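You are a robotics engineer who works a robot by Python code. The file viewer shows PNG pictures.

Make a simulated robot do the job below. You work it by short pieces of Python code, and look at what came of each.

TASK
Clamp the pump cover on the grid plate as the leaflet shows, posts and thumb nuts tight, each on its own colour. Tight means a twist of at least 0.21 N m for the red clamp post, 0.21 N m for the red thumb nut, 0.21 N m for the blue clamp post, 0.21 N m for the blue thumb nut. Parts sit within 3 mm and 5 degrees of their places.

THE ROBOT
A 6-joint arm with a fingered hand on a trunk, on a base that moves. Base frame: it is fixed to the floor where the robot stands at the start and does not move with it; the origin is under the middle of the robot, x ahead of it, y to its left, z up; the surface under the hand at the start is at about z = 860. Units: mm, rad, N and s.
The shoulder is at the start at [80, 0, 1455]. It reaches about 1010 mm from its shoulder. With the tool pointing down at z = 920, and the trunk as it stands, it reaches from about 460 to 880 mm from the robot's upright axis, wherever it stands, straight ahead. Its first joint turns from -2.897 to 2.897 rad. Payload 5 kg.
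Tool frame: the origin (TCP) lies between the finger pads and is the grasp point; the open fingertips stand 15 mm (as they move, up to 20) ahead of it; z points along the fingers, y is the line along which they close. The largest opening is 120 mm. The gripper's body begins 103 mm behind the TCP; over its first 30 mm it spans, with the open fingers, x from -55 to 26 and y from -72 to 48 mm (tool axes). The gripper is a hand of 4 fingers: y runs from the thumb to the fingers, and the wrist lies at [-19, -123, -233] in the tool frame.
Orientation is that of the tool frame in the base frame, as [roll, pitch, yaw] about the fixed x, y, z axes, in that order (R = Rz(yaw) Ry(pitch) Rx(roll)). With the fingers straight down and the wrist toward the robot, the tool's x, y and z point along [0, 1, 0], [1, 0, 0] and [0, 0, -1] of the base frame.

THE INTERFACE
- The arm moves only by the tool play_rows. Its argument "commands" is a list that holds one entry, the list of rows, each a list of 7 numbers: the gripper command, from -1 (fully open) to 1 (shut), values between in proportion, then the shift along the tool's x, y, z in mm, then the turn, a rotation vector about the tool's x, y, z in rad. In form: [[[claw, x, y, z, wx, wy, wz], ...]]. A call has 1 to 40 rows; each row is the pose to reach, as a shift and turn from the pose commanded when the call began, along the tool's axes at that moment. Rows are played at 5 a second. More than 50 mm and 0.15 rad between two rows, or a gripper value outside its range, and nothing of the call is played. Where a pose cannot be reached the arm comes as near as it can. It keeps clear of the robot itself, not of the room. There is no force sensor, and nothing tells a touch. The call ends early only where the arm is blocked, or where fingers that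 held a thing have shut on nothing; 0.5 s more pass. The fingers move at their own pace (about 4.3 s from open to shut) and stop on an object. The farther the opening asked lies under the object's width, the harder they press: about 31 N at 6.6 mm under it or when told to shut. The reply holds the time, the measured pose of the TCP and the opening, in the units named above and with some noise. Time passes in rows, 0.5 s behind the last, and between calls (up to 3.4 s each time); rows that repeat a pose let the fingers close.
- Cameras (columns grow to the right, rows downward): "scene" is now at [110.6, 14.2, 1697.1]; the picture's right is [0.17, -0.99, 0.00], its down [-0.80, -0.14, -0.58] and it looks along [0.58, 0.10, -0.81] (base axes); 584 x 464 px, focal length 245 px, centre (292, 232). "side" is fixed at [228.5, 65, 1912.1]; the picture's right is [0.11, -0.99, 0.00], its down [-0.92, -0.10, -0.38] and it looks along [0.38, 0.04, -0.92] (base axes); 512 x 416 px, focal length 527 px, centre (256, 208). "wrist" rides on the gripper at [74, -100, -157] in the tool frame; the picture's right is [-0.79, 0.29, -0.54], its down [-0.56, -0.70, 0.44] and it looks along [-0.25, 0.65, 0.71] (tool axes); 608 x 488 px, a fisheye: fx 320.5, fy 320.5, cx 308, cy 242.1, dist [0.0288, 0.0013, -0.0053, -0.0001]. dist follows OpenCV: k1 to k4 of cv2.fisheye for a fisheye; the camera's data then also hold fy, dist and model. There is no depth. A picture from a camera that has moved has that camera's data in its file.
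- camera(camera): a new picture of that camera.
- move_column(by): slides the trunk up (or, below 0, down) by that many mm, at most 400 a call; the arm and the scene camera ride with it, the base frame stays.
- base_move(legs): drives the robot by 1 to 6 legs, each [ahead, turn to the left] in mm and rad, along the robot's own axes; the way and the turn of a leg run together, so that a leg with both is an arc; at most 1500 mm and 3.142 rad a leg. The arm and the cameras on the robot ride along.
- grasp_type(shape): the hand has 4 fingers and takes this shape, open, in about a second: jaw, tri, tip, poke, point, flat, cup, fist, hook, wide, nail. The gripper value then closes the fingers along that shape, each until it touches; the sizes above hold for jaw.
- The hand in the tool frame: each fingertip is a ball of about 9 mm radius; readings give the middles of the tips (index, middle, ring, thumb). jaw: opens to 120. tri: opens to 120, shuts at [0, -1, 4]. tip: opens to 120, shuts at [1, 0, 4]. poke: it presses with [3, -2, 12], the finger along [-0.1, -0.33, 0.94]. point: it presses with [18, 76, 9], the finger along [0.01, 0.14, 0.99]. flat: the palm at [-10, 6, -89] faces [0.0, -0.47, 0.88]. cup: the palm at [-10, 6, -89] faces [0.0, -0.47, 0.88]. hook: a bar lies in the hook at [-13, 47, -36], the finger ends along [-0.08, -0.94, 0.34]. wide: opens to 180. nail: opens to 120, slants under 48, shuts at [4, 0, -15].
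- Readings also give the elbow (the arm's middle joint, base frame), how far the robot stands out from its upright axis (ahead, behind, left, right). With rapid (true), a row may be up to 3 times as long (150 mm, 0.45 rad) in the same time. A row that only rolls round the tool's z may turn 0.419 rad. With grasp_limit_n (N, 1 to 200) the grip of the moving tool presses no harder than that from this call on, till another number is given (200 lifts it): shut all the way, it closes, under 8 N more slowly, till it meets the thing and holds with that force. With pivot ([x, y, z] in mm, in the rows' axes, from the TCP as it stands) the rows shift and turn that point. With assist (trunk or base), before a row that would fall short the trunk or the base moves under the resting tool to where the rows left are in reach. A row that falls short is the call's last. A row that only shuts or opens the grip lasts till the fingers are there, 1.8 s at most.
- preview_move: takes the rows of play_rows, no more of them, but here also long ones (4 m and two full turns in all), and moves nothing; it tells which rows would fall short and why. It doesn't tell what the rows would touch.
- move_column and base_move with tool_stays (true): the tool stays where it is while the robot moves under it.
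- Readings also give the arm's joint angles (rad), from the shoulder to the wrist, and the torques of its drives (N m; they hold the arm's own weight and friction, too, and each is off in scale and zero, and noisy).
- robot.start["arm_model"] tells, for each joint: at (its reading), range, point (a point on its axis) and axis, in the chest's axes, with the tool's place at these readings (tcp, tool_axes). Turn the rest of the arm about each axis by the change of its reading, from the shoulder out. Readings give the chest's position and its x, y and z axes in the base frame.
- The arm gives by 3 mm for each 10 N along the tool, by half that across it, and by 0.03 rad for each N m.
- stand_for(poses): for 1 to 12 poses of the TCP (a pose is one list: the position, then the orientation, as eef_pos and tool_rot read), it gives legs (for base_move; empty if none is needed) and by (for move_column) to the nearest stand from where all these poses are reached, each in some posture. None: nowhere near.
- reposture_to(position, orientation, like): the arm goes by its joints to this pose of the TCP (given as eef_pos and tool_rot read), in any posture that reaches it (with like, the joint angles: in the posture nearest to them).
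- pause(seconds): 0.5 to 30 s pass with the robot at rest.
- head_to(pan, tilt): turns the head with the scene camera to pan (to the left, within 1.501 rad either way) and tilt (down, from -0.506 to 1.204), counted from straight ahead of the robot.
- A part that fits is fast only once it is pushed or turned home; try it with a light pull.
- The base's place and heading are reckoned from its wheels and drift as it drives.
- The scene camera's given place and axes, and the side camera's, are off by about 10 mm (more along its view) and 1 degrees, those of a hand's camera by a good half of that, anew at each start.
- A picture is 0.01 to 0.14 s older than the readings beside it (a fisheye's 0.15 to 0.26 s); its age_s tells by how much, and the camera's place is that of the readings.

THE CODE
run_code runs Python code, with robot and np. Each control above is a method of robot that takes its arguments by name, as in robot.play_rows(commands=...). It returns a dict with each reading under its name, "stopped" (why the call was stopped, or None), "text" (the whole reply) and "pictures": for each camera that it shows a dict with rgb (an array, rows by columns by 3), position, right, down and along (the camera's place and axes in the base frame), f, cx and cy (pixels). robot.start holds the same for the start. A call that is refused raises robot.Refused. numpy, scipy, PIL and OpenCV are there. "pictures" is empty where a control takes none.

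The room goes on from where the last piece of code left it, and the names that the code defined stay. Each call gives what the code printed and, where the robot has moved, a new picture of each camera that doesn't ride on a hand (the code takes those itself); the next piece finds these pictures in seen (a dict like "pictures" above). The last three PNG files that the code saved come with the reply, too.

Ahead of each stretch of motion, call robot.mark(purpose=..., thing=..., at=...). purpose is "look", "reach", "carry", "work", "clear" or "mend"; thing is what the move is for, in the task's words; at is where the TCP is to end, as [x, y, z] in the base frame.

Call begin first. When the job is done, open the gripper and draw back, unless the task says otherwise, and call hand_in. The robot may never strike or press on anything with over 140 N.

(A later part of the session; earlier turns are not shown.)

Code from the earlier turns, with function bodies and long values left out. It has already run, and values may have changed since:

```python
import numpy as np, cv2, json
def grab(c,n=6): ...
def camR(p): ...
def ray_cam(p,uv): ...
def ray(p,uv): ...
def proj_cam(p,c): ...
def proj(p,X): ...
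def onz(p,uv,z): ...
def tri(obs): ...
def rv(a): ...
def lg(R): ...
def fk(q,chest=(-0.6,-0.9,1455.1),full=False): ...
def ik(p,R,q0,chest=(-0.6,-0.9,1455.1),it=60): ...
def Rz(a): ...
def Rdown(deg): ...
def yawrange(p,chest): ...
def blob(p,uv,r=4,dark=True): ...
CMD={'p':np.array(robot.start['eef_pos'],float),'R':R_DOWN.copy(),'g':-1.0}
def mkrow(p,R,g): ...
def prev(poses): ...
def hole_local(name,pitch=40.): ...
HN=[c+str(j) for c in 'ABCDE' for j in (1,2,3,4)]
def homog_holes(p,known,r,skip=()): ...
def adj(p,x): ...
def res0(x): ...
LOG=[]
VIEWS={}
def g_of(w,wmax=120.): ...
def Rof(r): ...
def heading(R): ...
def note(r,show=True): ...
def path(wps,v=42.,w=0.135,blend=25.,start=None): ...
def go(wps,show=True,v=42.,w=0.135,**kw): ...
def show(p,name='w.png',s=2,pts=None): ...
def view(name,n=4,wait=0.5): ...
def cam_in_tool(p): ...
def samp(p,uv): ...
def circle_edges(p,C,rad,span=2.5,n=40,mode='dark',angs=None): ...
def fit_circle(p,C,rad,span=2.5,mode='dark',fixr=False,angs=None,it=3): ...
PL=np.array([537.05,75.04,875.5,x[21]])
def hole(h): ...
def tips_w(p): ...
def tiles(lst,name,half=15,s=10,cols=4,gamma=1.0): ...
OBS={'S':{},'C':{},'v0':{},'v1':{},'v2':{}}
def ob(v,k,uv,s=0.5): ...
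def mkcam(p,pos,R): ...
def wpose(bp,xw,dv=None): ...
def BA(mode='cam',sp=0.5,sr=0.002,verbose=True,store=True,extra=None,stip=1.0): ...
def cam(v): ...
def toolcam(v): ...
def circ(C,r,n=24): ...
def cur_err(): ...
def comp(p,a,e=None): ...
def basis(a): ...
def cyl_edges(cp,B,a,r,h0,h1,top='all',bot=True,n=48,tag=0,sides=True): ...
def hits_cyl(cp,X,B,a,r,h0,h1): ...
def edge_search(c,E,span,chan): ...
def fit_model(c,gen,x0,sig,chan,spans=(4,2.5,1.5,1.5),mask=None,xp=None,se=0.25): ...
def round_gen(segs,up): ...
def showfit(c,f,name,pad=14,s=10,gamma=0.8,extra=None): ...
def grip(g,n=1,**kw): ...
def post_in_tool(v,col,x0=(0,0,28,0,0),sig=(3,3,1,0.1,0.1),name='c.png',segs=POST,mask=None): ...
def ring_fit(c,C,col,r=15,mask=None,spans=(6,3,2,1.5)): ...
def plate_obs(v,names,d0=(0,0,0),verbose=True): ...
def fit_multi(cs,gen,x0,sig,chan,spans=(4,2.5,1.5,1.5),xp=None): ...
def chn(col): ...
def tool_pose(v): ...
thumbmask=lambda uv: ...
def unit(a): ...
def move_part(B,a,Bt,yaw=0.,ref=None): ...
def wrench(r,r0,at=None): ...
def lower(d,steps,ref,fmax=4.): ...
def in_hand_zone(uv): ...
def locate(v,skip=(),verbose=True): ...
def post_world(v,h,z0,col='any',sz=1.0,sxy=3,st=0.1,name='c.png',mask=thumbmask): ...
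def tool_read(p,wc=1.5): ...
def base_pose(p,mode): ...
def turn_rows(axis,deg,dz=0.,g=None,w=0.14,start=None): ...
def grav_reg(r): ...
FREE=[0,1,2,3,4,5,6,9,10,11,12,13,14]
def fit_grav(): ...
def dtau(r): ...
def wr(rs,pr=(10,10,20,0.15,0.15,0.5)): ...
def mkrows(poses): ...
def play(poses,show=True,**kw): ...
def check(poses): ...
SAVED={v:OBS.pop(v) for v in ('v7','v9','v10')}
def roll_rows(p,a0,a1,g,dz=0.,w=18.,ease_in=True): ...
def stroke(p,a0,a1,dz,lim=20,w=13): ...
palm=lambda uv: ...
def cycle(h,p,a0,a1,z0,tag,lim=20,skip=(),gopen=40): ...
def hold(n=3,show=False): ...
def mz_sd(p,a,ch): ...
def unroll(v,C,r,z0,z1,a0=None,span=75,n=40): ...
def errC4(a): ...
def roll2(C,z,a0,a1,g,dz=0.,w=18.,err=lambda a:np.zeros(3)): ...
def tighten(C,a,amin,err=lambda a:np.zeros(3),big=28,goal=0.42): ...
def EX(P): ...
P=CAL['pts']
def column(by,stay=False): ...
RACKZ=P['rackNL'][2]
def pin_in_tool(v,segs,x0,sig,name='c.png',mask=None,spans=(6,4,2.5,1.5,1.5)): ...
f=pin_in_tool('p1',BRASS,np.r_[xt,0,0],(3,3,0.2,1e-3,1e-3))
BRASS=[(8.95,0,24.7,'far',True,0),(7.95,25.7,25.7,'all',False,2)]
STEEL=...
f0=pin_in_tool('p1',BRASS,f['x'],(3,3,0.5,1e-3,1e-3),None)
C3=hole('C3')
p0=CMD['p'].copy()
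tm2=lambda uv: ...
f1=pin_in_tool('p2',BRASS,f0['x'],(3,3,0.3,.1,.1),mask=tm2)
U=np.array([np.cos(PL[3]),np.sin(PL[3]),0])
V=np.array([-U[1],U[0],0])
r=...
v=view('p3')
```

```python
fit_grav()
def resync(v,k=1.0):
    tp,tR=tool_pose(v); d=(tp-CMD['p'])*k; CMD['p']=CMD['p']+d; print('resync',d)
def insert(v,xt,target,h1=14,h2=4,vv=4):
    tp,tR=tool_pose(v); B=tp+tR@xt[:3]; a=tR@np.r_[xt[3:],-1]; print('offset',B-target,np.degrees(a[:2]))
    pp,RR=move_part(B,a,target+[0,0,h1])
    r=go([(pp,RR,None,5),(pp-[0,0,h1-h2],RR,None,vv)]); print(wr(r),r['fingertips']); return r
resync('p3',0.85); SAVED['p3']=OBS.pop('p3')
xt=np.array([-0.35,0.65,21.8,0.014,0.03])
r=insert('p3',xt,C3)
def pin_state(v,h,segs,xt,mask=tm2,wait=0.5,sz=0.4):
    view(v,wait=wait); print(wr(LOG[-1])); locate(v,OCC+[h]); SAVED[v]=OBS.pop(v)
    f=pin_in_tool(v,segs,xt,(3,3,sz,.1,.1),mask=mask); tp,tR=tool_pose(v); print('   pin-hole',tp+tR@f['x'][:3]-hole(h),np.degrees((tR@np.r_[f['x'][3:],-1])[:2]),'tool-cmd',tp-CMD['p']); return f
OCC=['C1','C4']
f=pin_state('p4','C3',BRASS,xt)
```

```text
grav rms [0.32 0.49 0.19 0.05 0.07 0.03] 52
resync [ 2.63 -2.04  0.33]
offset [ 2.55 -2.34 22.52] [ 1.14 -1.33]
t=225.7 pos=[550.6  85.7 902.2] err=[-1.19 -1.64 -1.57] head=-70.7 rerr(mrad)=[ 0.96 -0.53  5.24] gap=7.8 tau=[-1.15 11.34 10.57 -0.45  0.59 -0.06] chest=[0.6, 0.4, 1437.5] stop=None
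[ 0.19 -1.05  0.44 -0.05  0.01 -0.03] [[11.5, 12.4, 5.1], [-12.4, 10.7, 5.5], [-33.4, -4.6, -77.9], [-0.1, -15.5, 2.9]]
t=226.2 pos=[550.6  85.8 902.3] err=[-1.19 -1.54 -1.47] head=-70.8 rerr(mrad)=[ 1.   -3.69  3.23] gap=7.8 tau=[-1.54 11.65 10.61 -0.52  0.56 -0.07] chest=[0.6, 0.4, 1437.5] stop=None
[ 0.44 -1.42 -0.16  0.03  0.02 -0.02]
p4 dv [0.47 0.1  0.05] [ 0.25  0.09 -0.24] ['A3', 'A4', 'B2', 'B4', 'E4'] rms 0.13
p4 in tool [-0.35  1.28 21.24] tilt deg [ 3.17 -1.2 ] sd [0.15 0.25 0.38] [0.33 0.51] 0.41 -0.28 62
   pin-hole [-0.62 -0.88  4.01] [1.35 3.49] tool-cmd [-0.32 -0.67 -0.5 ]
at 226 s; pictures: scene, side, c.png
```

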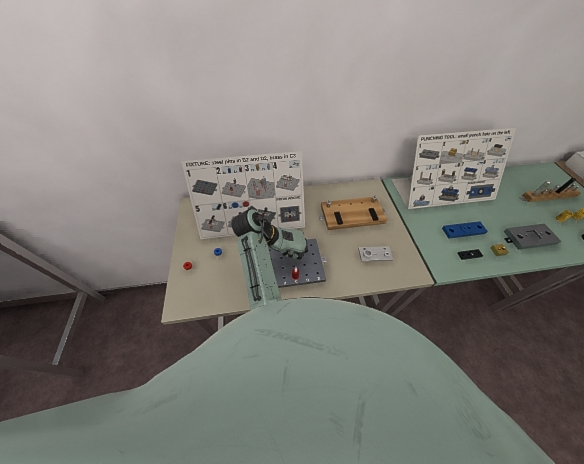

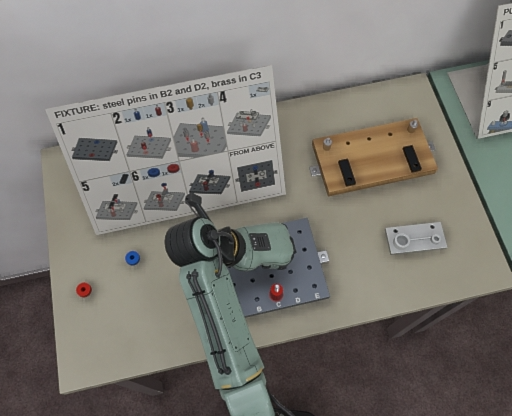

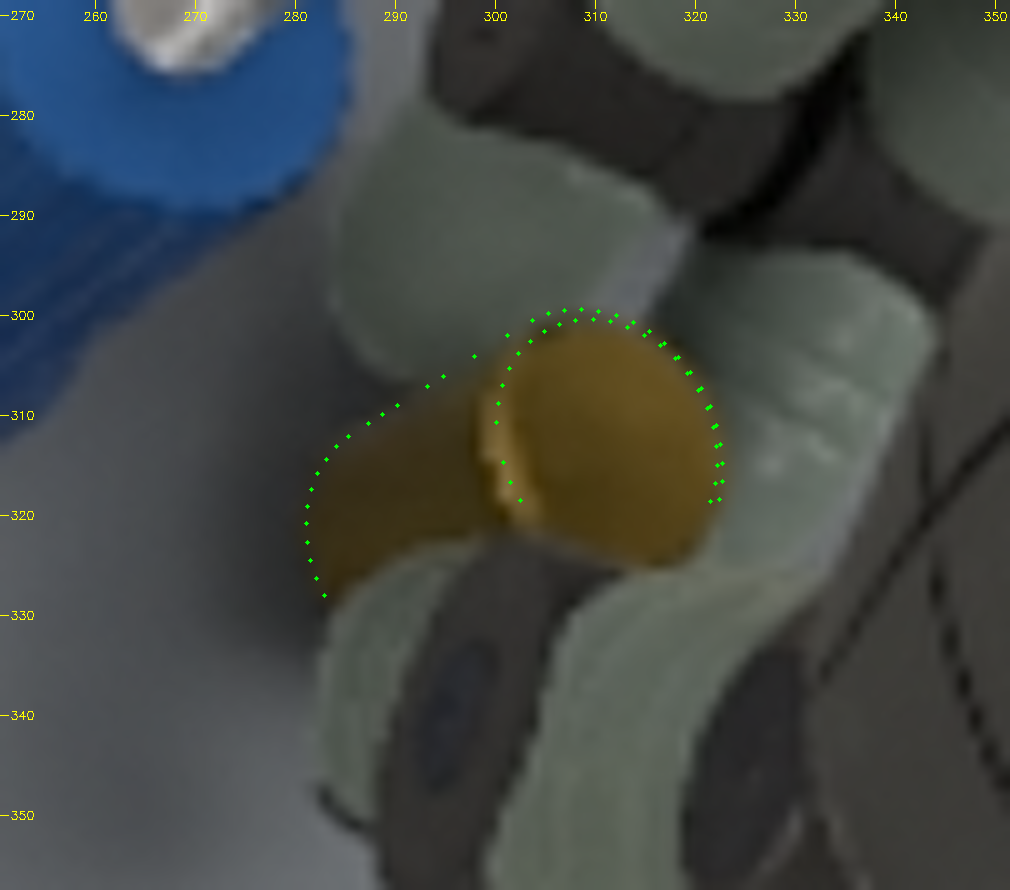

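```python
robot.mark(purpose='work',thing='brass pin',at=[float(x) for x in CMD['p']-[0,0,5]])
r=go([(CMD['p']+[0.3,0.6,-7],None,None,2.5)]); print(wr(r),r['fingertips'])
f=pin_state('p5','C3',BRASS,xt)
def pin_height(v,h,segs,mask=tm2,z0=0,name='a.png',chan={}):
    c=cam(v); f=fit_model(c,round_gen(segs,1),np.r_[hole(h)+[0,0,z0],0,0],[0.1,0.1,3,1e-3,1e-3],chan,mask=mask); print(v,'height',f['x'][:3]-hole(h),f['med'].round(2),f['n'])
    if name: showfit(c,f,name,pad=25)
    return f['x'][2]-hole(h)[2]
YEL=(0.7,0.3,-1.0)
pin_height('p5','C3',BRASS,chan={0:YEL,2:None,2.5:None}); pin_height('p4','C3',BRASS,z0=3,name=None,chan={0:YEL,2:None,2.5:None})
```

```text
t=227.3 pos=[550.7  88.1 898.3] err=[-1.39  0.16  1.53] head=-70.8 rerr(mrad)=[-1.22 -3.4   3.2 ] gap=7.9 tau=[-2.24 10.37 10.09  0.13  0.47 -0.13] chest=[0.1, -0.1, 1437.6] stop=None
[ 1.15 -2.8   2.08 -0.02  0.06 -0.07] [[11.5, 12.4, 5.1], [-12.4, 10.7, 5.5], [-33.4, -4.6, -77.9], [-0.1, -15.5, 2.9]]
t=227.8 pos=[550.8  88.1 898.3] err=[-1.29  0.16  1.53] head=-70.8 rerr(mrad)=[ 1.   -3.69  3.23] gap=7.7 tau=[-2.58 10.76 10.01  0.19  0.48 -0.14] chest=[0.2, 0.0, 1437.5] stop=None
[ 1.11 -3.38  1.93  0.03  0.03 -0.05]
p5 dv [ 0.6  -1.04  0.22] [-0.31 -1.07  0.66] ['A1', 'A2', 'A3', 'A4', 'B1', 'B4', 'E4'] rms 0.17
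p5 in tool [-0.95  1.14 21.78] tilt deg [2.1  1.54] sd [0.15 0.25 0.32] [0.25 0.4 ] 0.19 -0.01 64
   pin-hole [-0.63 -0.77 -2.09] [1.13 0.53] tool-cmd [-0.07 -1.1   0.96]
p5 height [-0.42  0.06 -1.46] 0.33 38
p4 height [-0.64  0.1   3.68] 0.39 39
at 228 s; pictures: scene, side, c.png, a.png
```

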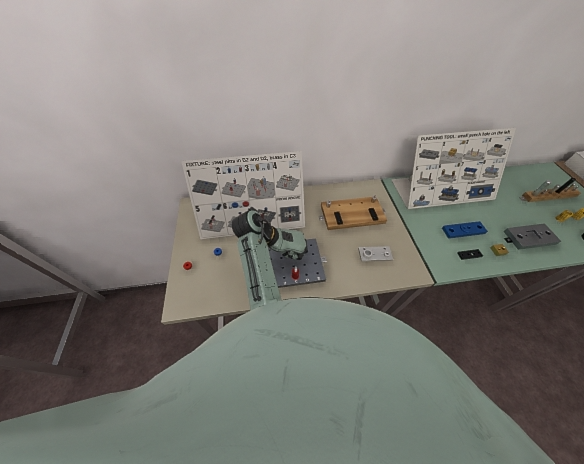

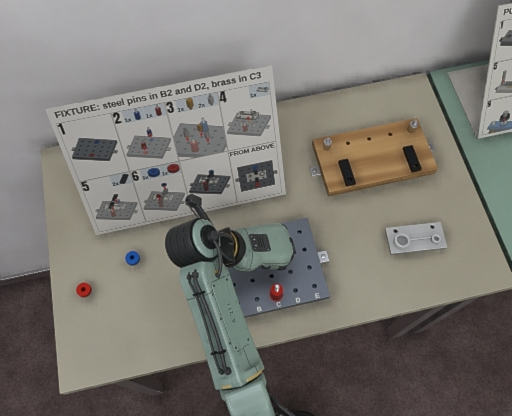

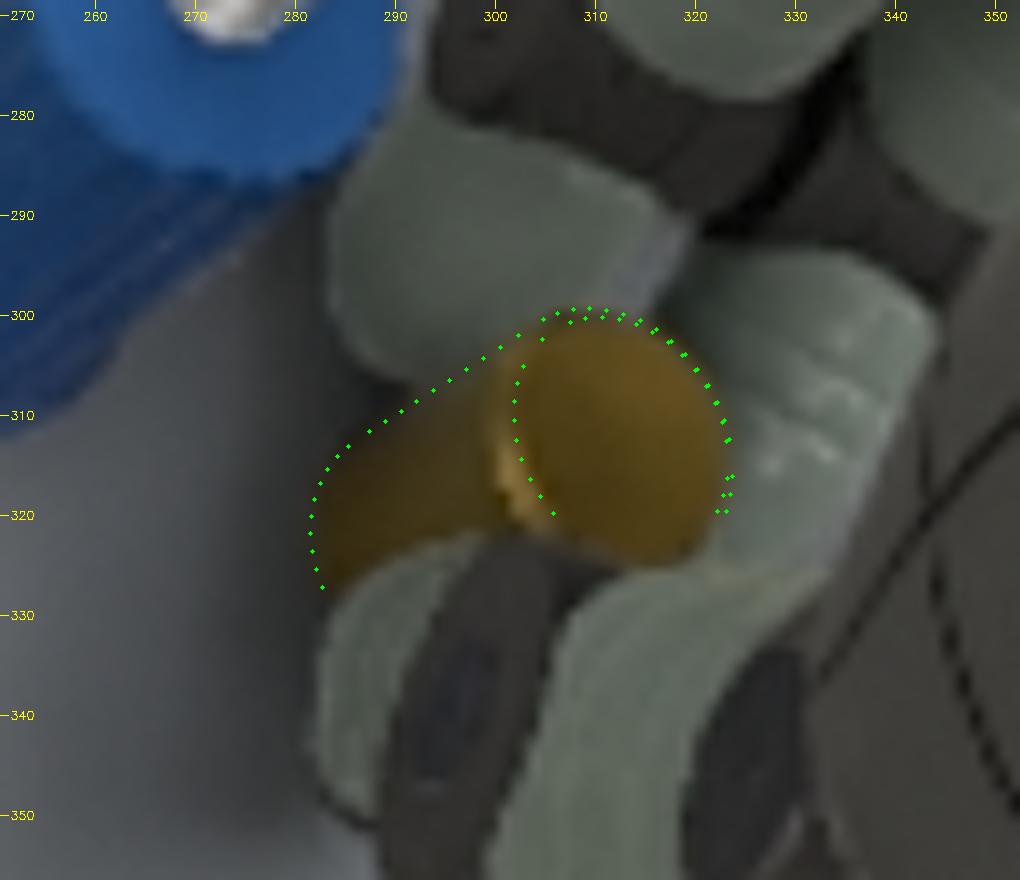

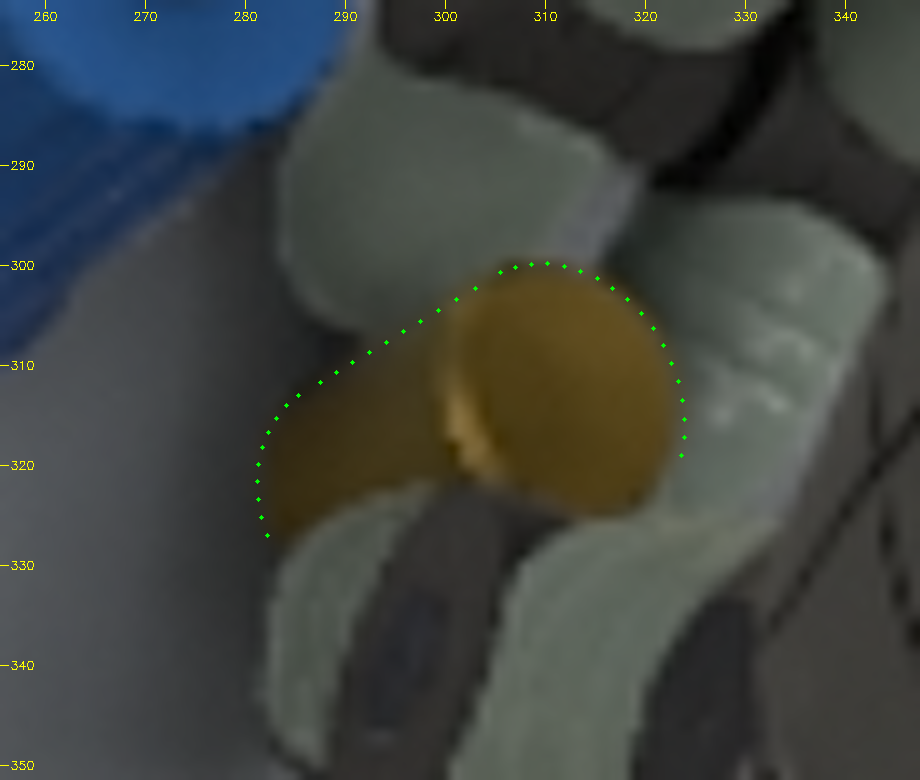

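```python
r=go([(CMD['p']+[0.3,-0.9,-2.5],None,None,2.5)]); print(wr(r),r['fingertips'])
f=pin_state('p6','C3',BRASS,xt); pin_height('p6','C3',BRASS,chan={0:YEL,2:None,2.5:None},name=None)
if wr(LOG[-1])[2]>4:
    robot.mark(purpose='clear',thing='brass pin',at=[float(C3[0]),float(C3[1]),965])
    pn=CMD['p']+[0,0,3]; r=play([(pn,CMD['R'],1.0),(pn,CMD['R'],g_of(30))]); FREE.append(len(LOG)-1)
    view('p7',wait=0); locate('p7',OCC+['C3']); SAVED['p7']=OBS.pop('p7'); pin_height('p7','C3',BRASS,mask=None,chan={0:YEL,2:None,2.5:None})
    post_world('p7','C4',1,sz=3,sxy=0.02,st=0.0005,mask=None,name=None)
    show(VIEWS['p7'],pts=proj(cam('p7'),np.array([hole(h) for h in HN])))
```

```text
t=228.5 pos=[551.5  87.8 898. ] err=[-0.89  0.76  3.73] head=-70.8 rerr(mrad)=[ 1.   -3.69  3.23] gap=6.9 tau=[-1.75  9.95  8.67  0.4   0.95 -0.07] chest=[-1.1, 0.2, 1437.5] stop=None
[-1.91 -2.34  6.69  0.02  0.   -0.03] [[11.5, 12.4, 5.1], [-12.4, 10.7, 5.5], [-33.4, -4.6, -77.9], [-0.3, -16.2, 4.3]]
t=229.0 pos=[551.6  87.7 897.9] err=[-0.79  0.66  3.63] head=-70.8 rerr(mrad)=[ 1.   -3.69  3.23] gap=6.9 tau=[-1.99 10.25  8.86  0.3   0.94 -0.06] chest=[-0.9, 0.1, 1437.4] stop=None
[-1.7  -2.55  5.92  0.07  0.02 -0.02]
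p6 dv [ 0.39 -0.54  0.92] [-0.76 -0.96  0.11] ['A2', 'A3', 'A4', 'B1', 'B4', 'E4'] rms 0.15
p6 in tool [-1.68  0.85 21.47] tilt deg [4.34 2.59] sd [0.16 0.25 0.38] [0.38 0.59] 0.36 -0.18 59
   pin-hole [-0.96 -0.9  -2.41] [3.57 0.28] tool-cmd [ 0.07 -0.36  2.85]
p6 height [-0.39  0.06 -1.61] 0.29 38
t=230.7 pos=[551.8  88.7 898. ] err=[-0.59  1.66  0.73] head=-70.8 rerr(mrad)=[ 1.   -3.69  3.23] gap=30.0 tau=[-0.5  11.28 10.73 -0.85  0.51 -0.01] chest=[-0.6, 1.5, 1438.8] stop=None
p7 dv [ 0.21  0.2  -0.18] [-0.68 -1.47  0.54] ['A1', 'A2', 'A3', 'A4', 'B1', 'B2', 'B4', 'E4'] rms 0.14
p7 height [ 0.03 -0.11 -1.6 ] 0.58 59
p7 post-hole [0.02 0.   1.23] tilt [0. 0.] 0.25 116
at 231 s; pictures: scene, side, c.png, a.png, w.png
```

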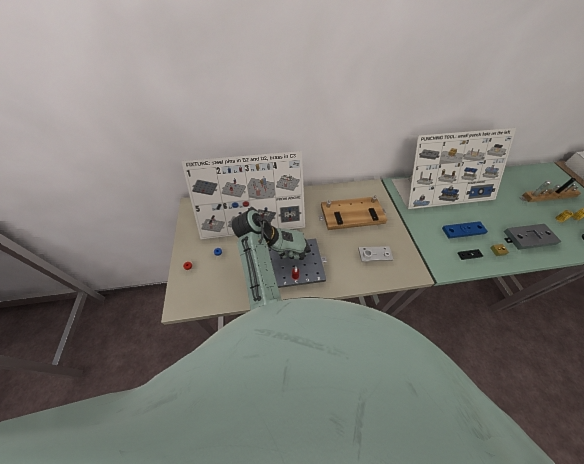

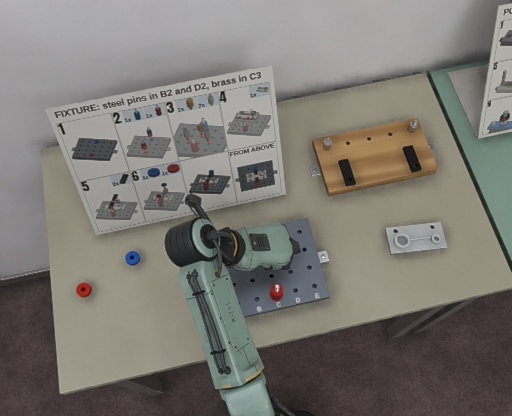

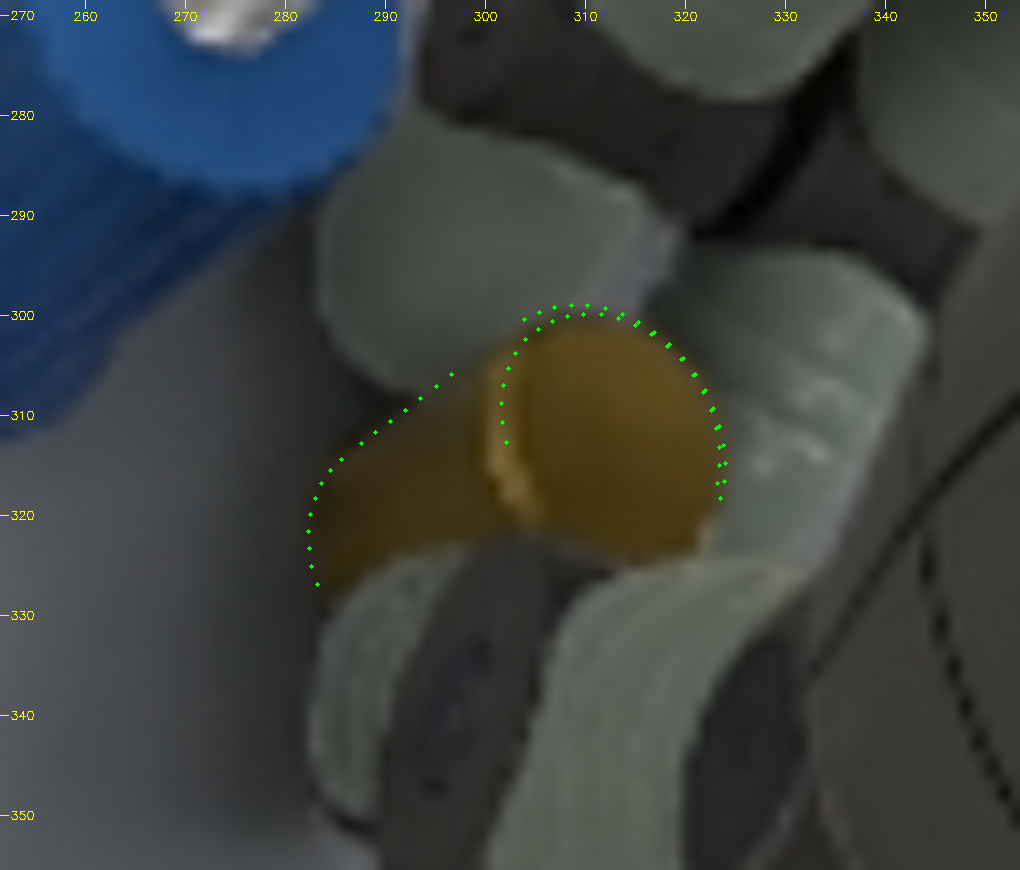

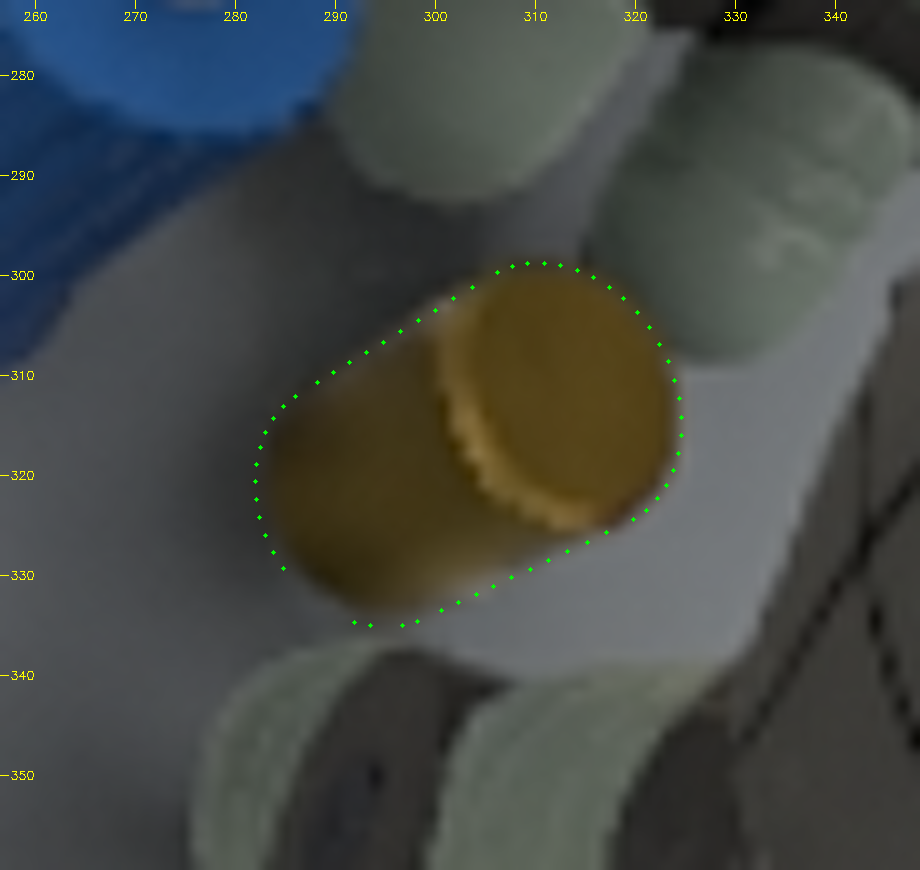

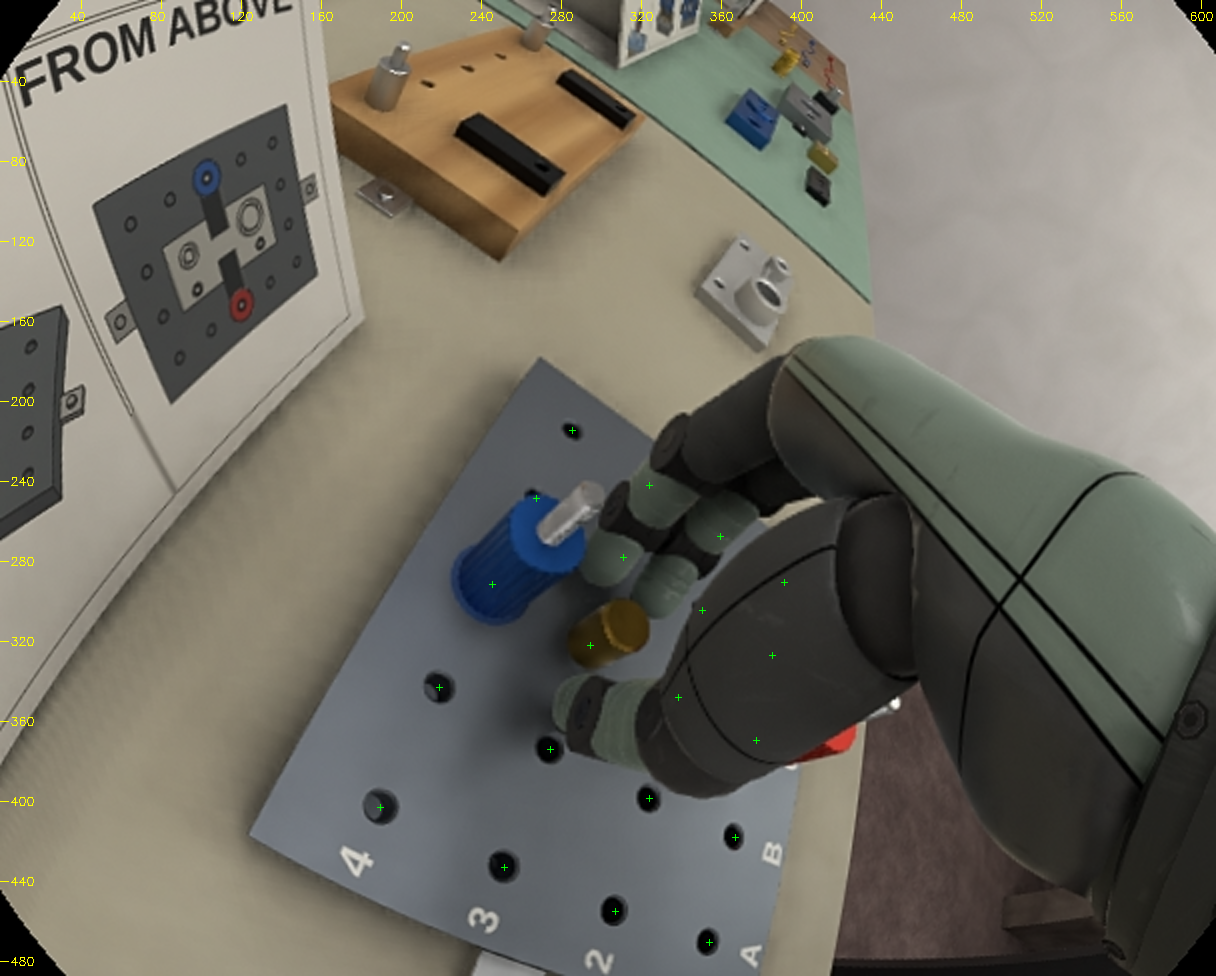

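```python
OCC=['C1','C4','C3']
BRASS=[(8.85,0,23.2,'far',True,0),(7.9,24.1,24.1,'all',False,2)]
X=P['pin1.top']
r=go([(np.r_[CMD['p'][:2],925],Rdown(-69),None,20),(np.r_[(C3-20*V)[:2],965],-58,None,30)],show=False)
robot.mark(purpose='reach',thing='steel pin',at=[float(X[0]),float(X[1]),904])
r=go([((X[0]-25,X[1]+5,958),5,g_of(34)),((X[0]-0.6,X[1],940),8,g_of(34),25),((X[0]-0.6,X[1],903.5),8,g_of(34),16)])
v=view('s1'); FREE.append(len(LOG)-1)
tp,tR=tool_pose('s1'); xt=tR.T@(np.r_[X[:2],RACKZ]-tp); print('expected',xt)
f0=pin_in_tool('s1',STEEL,np.r_[xt,0,0],(3,3,0.3,1e-3,1e-3))
```

```text
t=235.2 pos=[821.  -25.1 902.3] err=[-0.12 -1.   -1.2 ] head=7.9 rerr(mrad)=[ 0.63  2.71 -2.42] gap=31.7 tau=[-0.78 20.35 12.48  0.79  1.71 -0.07] chest=[-0.3, 1.3, 1438.8] stop=None
t=235.7 pos=[821.  -25.  902.7] err=[-0.12 -0.9  -0.8 ] head=7.9 rerr(mrad)=[-1.21  1.44 -2.42] gap=31.7 tau=[-0.55 20.17 12.07  0.73  1.57 -0.05] chest=[-0.4, 1.4, 1438.8] stop=None
expected [ 0.6   0.6  19.98]
s1 in tool [ 0.92  0.37 19.85] tilt deg [ 0.01 -0.01] sd [0.14 0.17 0.26] [0.06 0.06] 0.43 -0.12 80
at 236 s; pictures: scene, side, c.png
```

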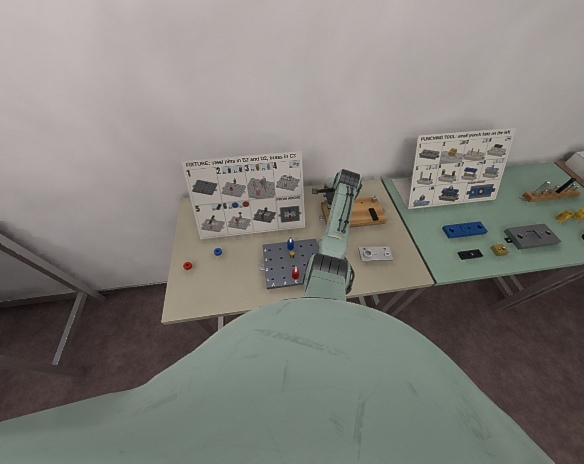

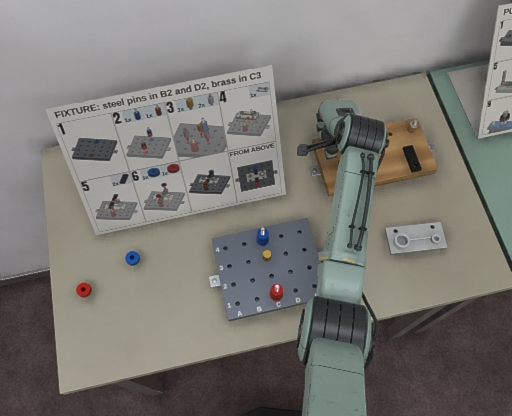

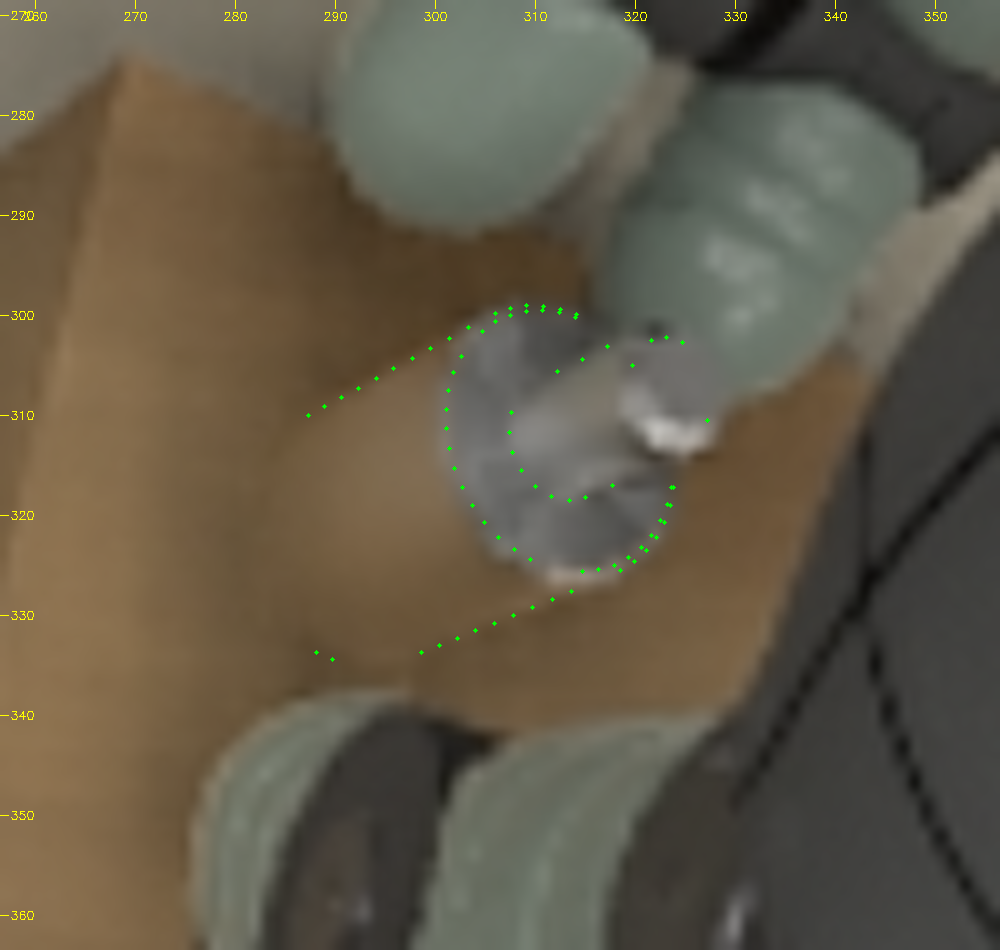

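```python
r=grip(1.0,grasp_limit_n=8); print(r['fingertips'],wr(r))
B2=hole('B2'); robot.mark(purpose='carry',thing='steel pin',at=[float(B2[0]),float(B2[1]),897])
p0=CMD['p'].copy()
r=go([(p0+[0,0,16],None,None,6),(p0+[-15,0,45],None,None,25),(np.r_[(B2+60*U-110*V)[:2],992],3,None),(np.r_[B2[:2]+[5,-5],985],0,None),(np.r_[B2[:2],960],0,None,28),(np.r_[B2[:2]+[0,0.6],921],0,None,20)])
v=view('s2'); FREE.append(len(LOG)-1); print(LOG[-1]['fingertips'])
locate('s2',OCC+['B2']); SAVED['s2']=OBS.pop('s2')
show(v,pts=proj(cam('s2'),np.array([hole(h) for h in HN])))
STEEL=[(8.85,0,23.7,'far',True,0),(8.4,24.1,24.1,'all',False,3),(3.9,24.1,35.1,'none',True,1),(3,36.1,36.1,'all',False,2)]
f0=pin_in_tool('s1',STEEL,[0.9,0.4,18.8,0,0],(3,3,0.3,1e-3,1e-3),name=None)
f2=pin_in_tool('s2',STEEL,[-0.2,0.8,18.8,0,0.02],(1.5,1.5,0.3,.05,.05),mask=tm2,spans=(3,2,1.5,1.5))
tiles([(VIEWS[k],(303,315),[]) for k in ('s1','s2','p1','p3')],'a.png',half=32,s=10,cols=2,gamma=0.7)
```

```text
t=237.4 pos=[821.  -24.9 902.3] err=[-0.12 -0.8  -1.2 ] head=7.9 rerr(mrad)=[-1.21  1.44 -2.42] gap=7.3 tau=[-0.91 19.77 12.02  0.76  1.61 -0.04] chest=[-0.7, 1.4, 1438.8] stop=None
[[11.9, 13.2, 5.2], [-12.3, 11.6, 5.3], [-33.6, -8.1, -70.2], [-0.4, -15.8, 4.2]] [-0.28 -0.25  1.03  0.01  0.06  0.01]
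t=241.2 pos=[500.9 112.9 921.4] err=[-1.1   1.36  0.4 ] head=0.2 rerr(mrad)=[ 2.   -1.59  3.2 ] gap=7.0 tau=[-0.96  5.87 12.34  0.09  1.81  0.  ] chest=[-0.7, 1.4, 1438.8] stop=None
t=241.7 pos=[500.9 112.9 921.9] err=[-1.1   1.36  0.9 ] head=0.2 rerr(mrad)=[ 2.01 -3.59  3.2 ] gap=7.0 tau=[-0.51  6.22 11.87  0.16  1.68 -0.07] chest=[-0.6, 1.4, 1438.8] stop=None
[[12.0, 10.8, 4.4], [-10.9, 12.3, 3.5], [-33.1, -5.0, -77.7], [-0.4, -15.8, 4.2]]
s2 dv [0.15 0.45 0.2 ] [ 0.11  0.01 -0.28] ['A1', 'A2', 'B1'] rms 0.09
s1 in tool [ 0.79  0.58 18.49] tilt deg [0.03 0.01] sd [0.13 0.16 0.26] [0.06 0.06] 0.43 -0.12 86
s2 in tool [-0.1   0.4  18.56] tilt deg [1.22 2.01] sd [0.15 0.24 0.28] [0.29 0.41] 0.52 -0.23 61
at 242 s; pictures: scene, side, w.png, c.png, a.png
```

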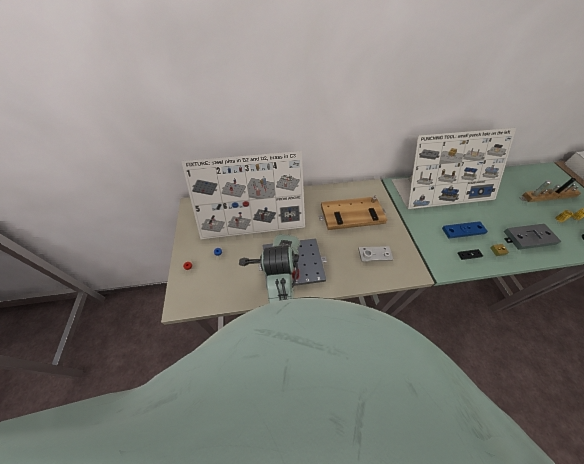

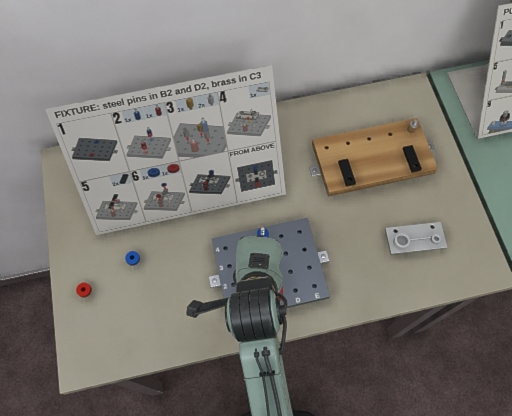

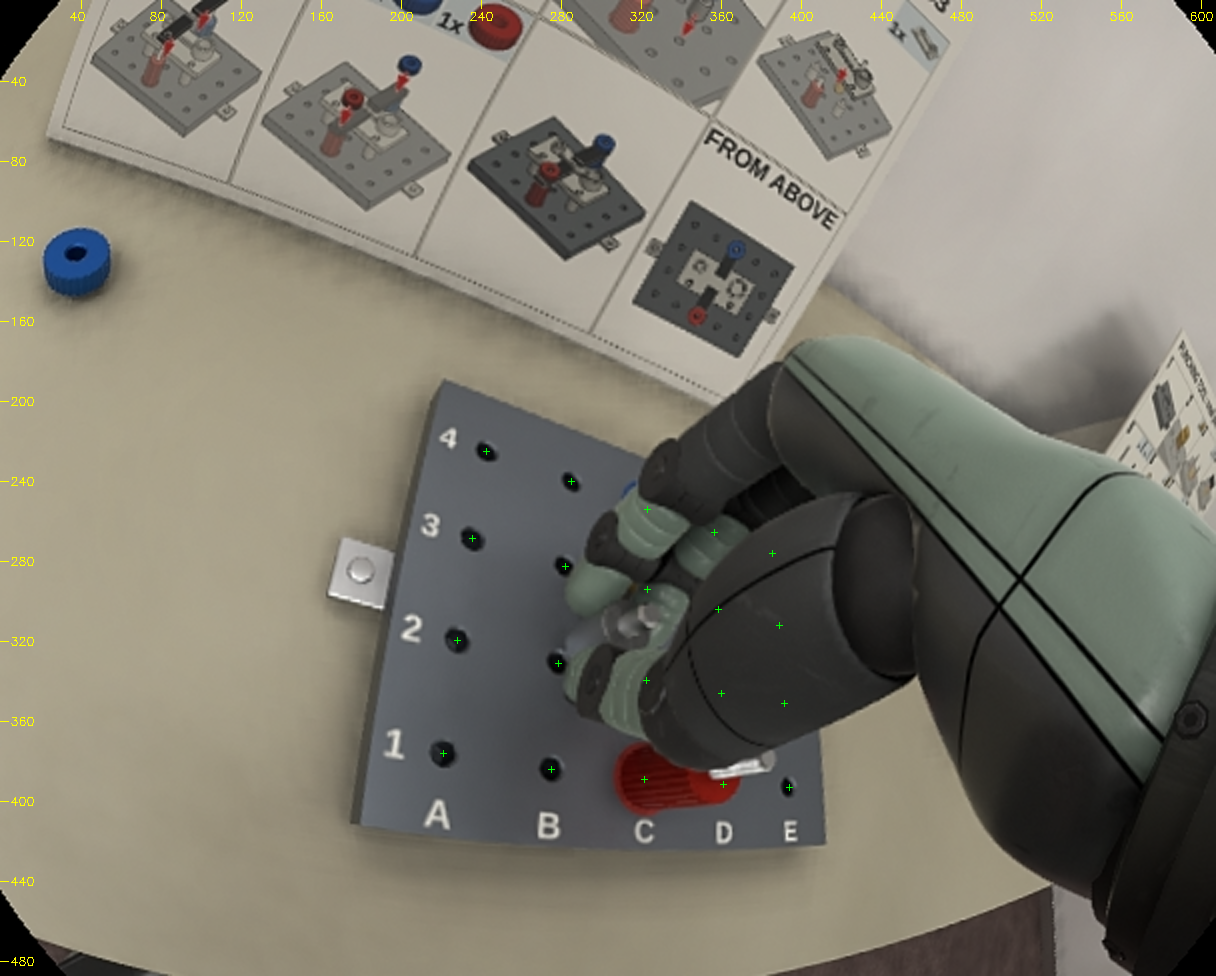

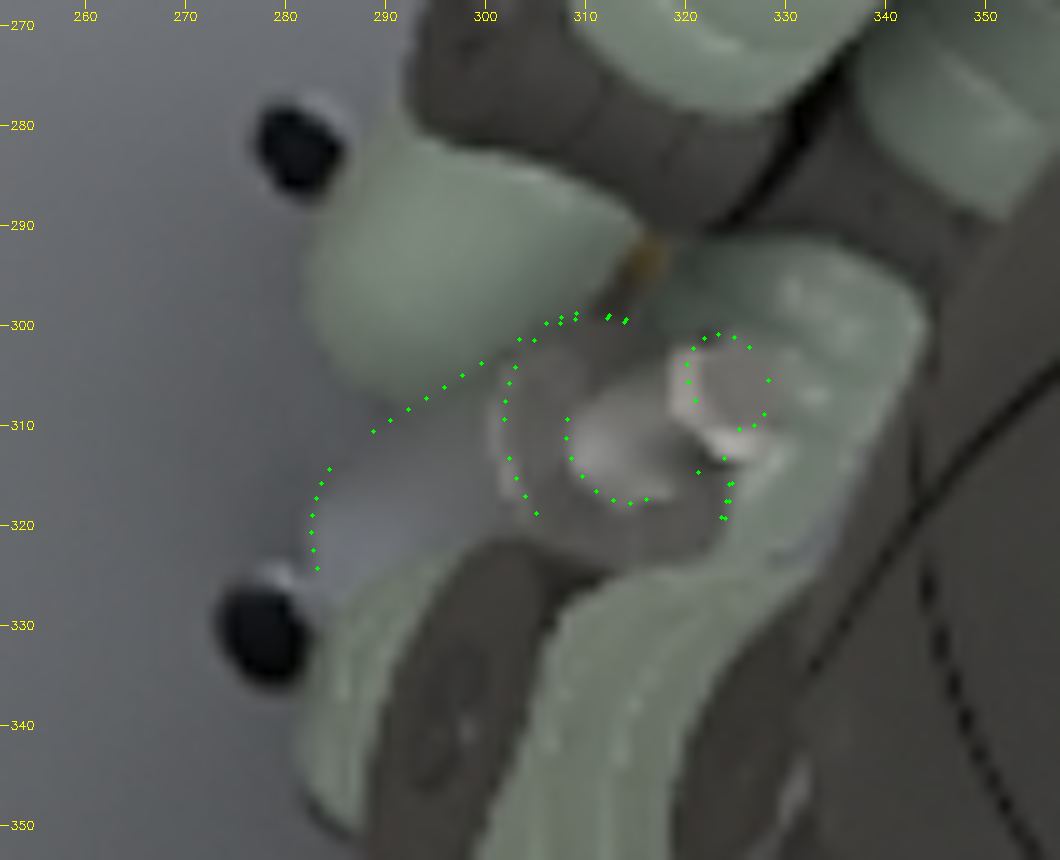

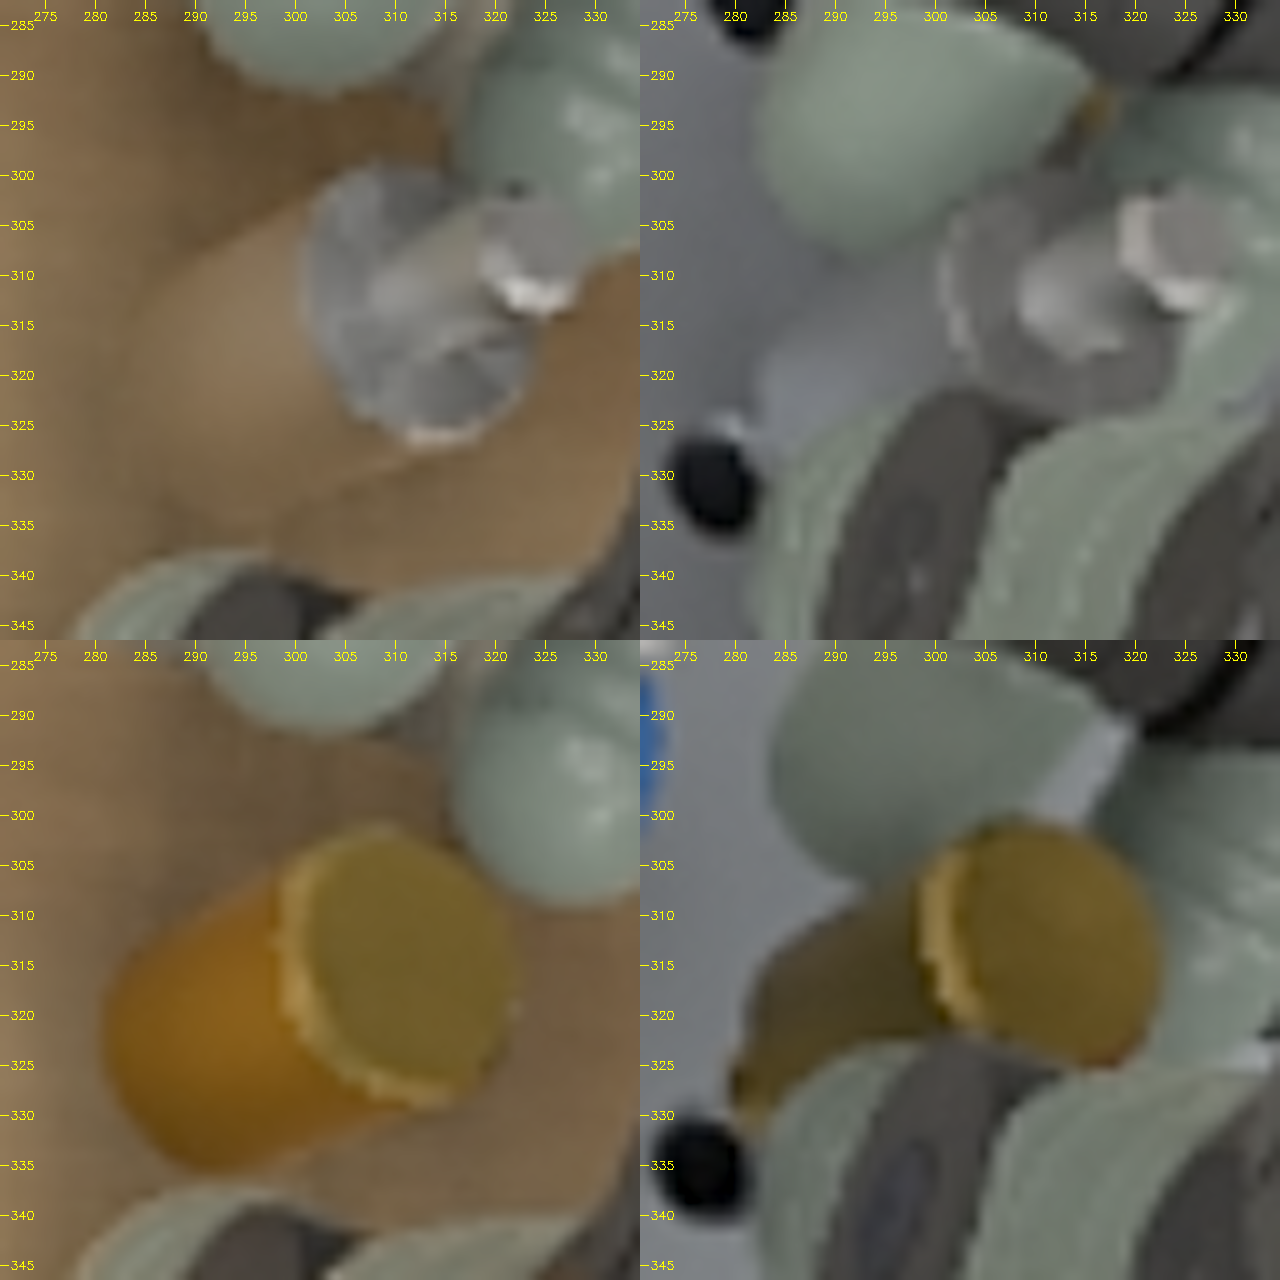

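```python
fit_grav(); xt=np.array([0.2,0.7,19.0,0.008,0.017])
r=insert('s2',xt,B2)
if wr(r)[2]<2.5:
    robot.mark(purpose='work',thing='steel pin',at=[float(x) for x in CMD['p']-[0,0,4]])
    r=go([(CMD['p']+[0,0,-7.3],None,None,2.5)]); print(wr(r),r['fingertips'])
view('s3'); print(wr(LOG[-1])); locate('s3',OCC+['B2']); SAVED['s3']=OBS.pop('s3'); tp,tR=tool_pose('s3'); print(tp,tp+tR@xt[:3]-B2)
pin_height('s3','B2',STEEL)
```

```text
grav rms [0.31 0.49 0.19 0.05 0.07 0.03] 55
offset [ 0.04  1.52 24.52] [0.85 0.38]
t=243.3 pos=[501.8 110.8 899.4] err=[ 0.12  0.9  -1.07] head=0.2 rerr(mrad)=[-1.54 -3.78  4.13] gap=7.0 tau=[-0.68  5.54 11.87  0.11  1.9  -0.03] chest=[-0.5, 1.5, 1438.8] stop=None
[-0.53  0.06  0.58 -0.02  0.12 -0.01] [[12.0, 10.8, 4.4], [-10.9, 12.3, 3.5], [-33.1, -5.0, -77.7], [-0.4, -15.8, 4.2]]
t=244.5 pos=[501.2 110.7 896.2] err=[-0.48  0.8   3.03] head=0.1 rerr(mrad)=[-0.54 -2.77  2.14] gap=7.1 tau=[-0.57  3.39  8.43  0.16  1.21 -0.05] chest=[-0.9, 0.5, 1438.0] stop=None
[-2.37 -0.27  8.52 -0.    0.06  0.05] [[12.0, 10.8, 4.4], [-10.9, 12.3, 3.5], [-33.1, -5.0, -77.7], [-0.4, -15.8, 4.2]]
t=245.0 pos=[501.2 110.6 896.2] err=[-0.48  0.7   3.03] head=0.1 rerr(mrad)=[-0.54 -2.77  2.14] gap=7.1 tau=[-0.84  3.77  9.14  0.18  0.99 -0.13] chest=[-0.9, 0.5, 1437.9] stop=None
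[-0.51 -0.03  6.15  0.05 -0.    0.  ]
s3 dv [0.29 0.2  1.64] [ 0.25 -0.12  0.66] ['A1', 'A2', 'A3', 'A4'] rms 0.09
[501.74 110.3  896.29] [ 0.76 -0.31 -0.76]
s3 height [-0.    0.01  2.1 ] 0.43 64
at 245 s; pictures: scene, side, a.png
```

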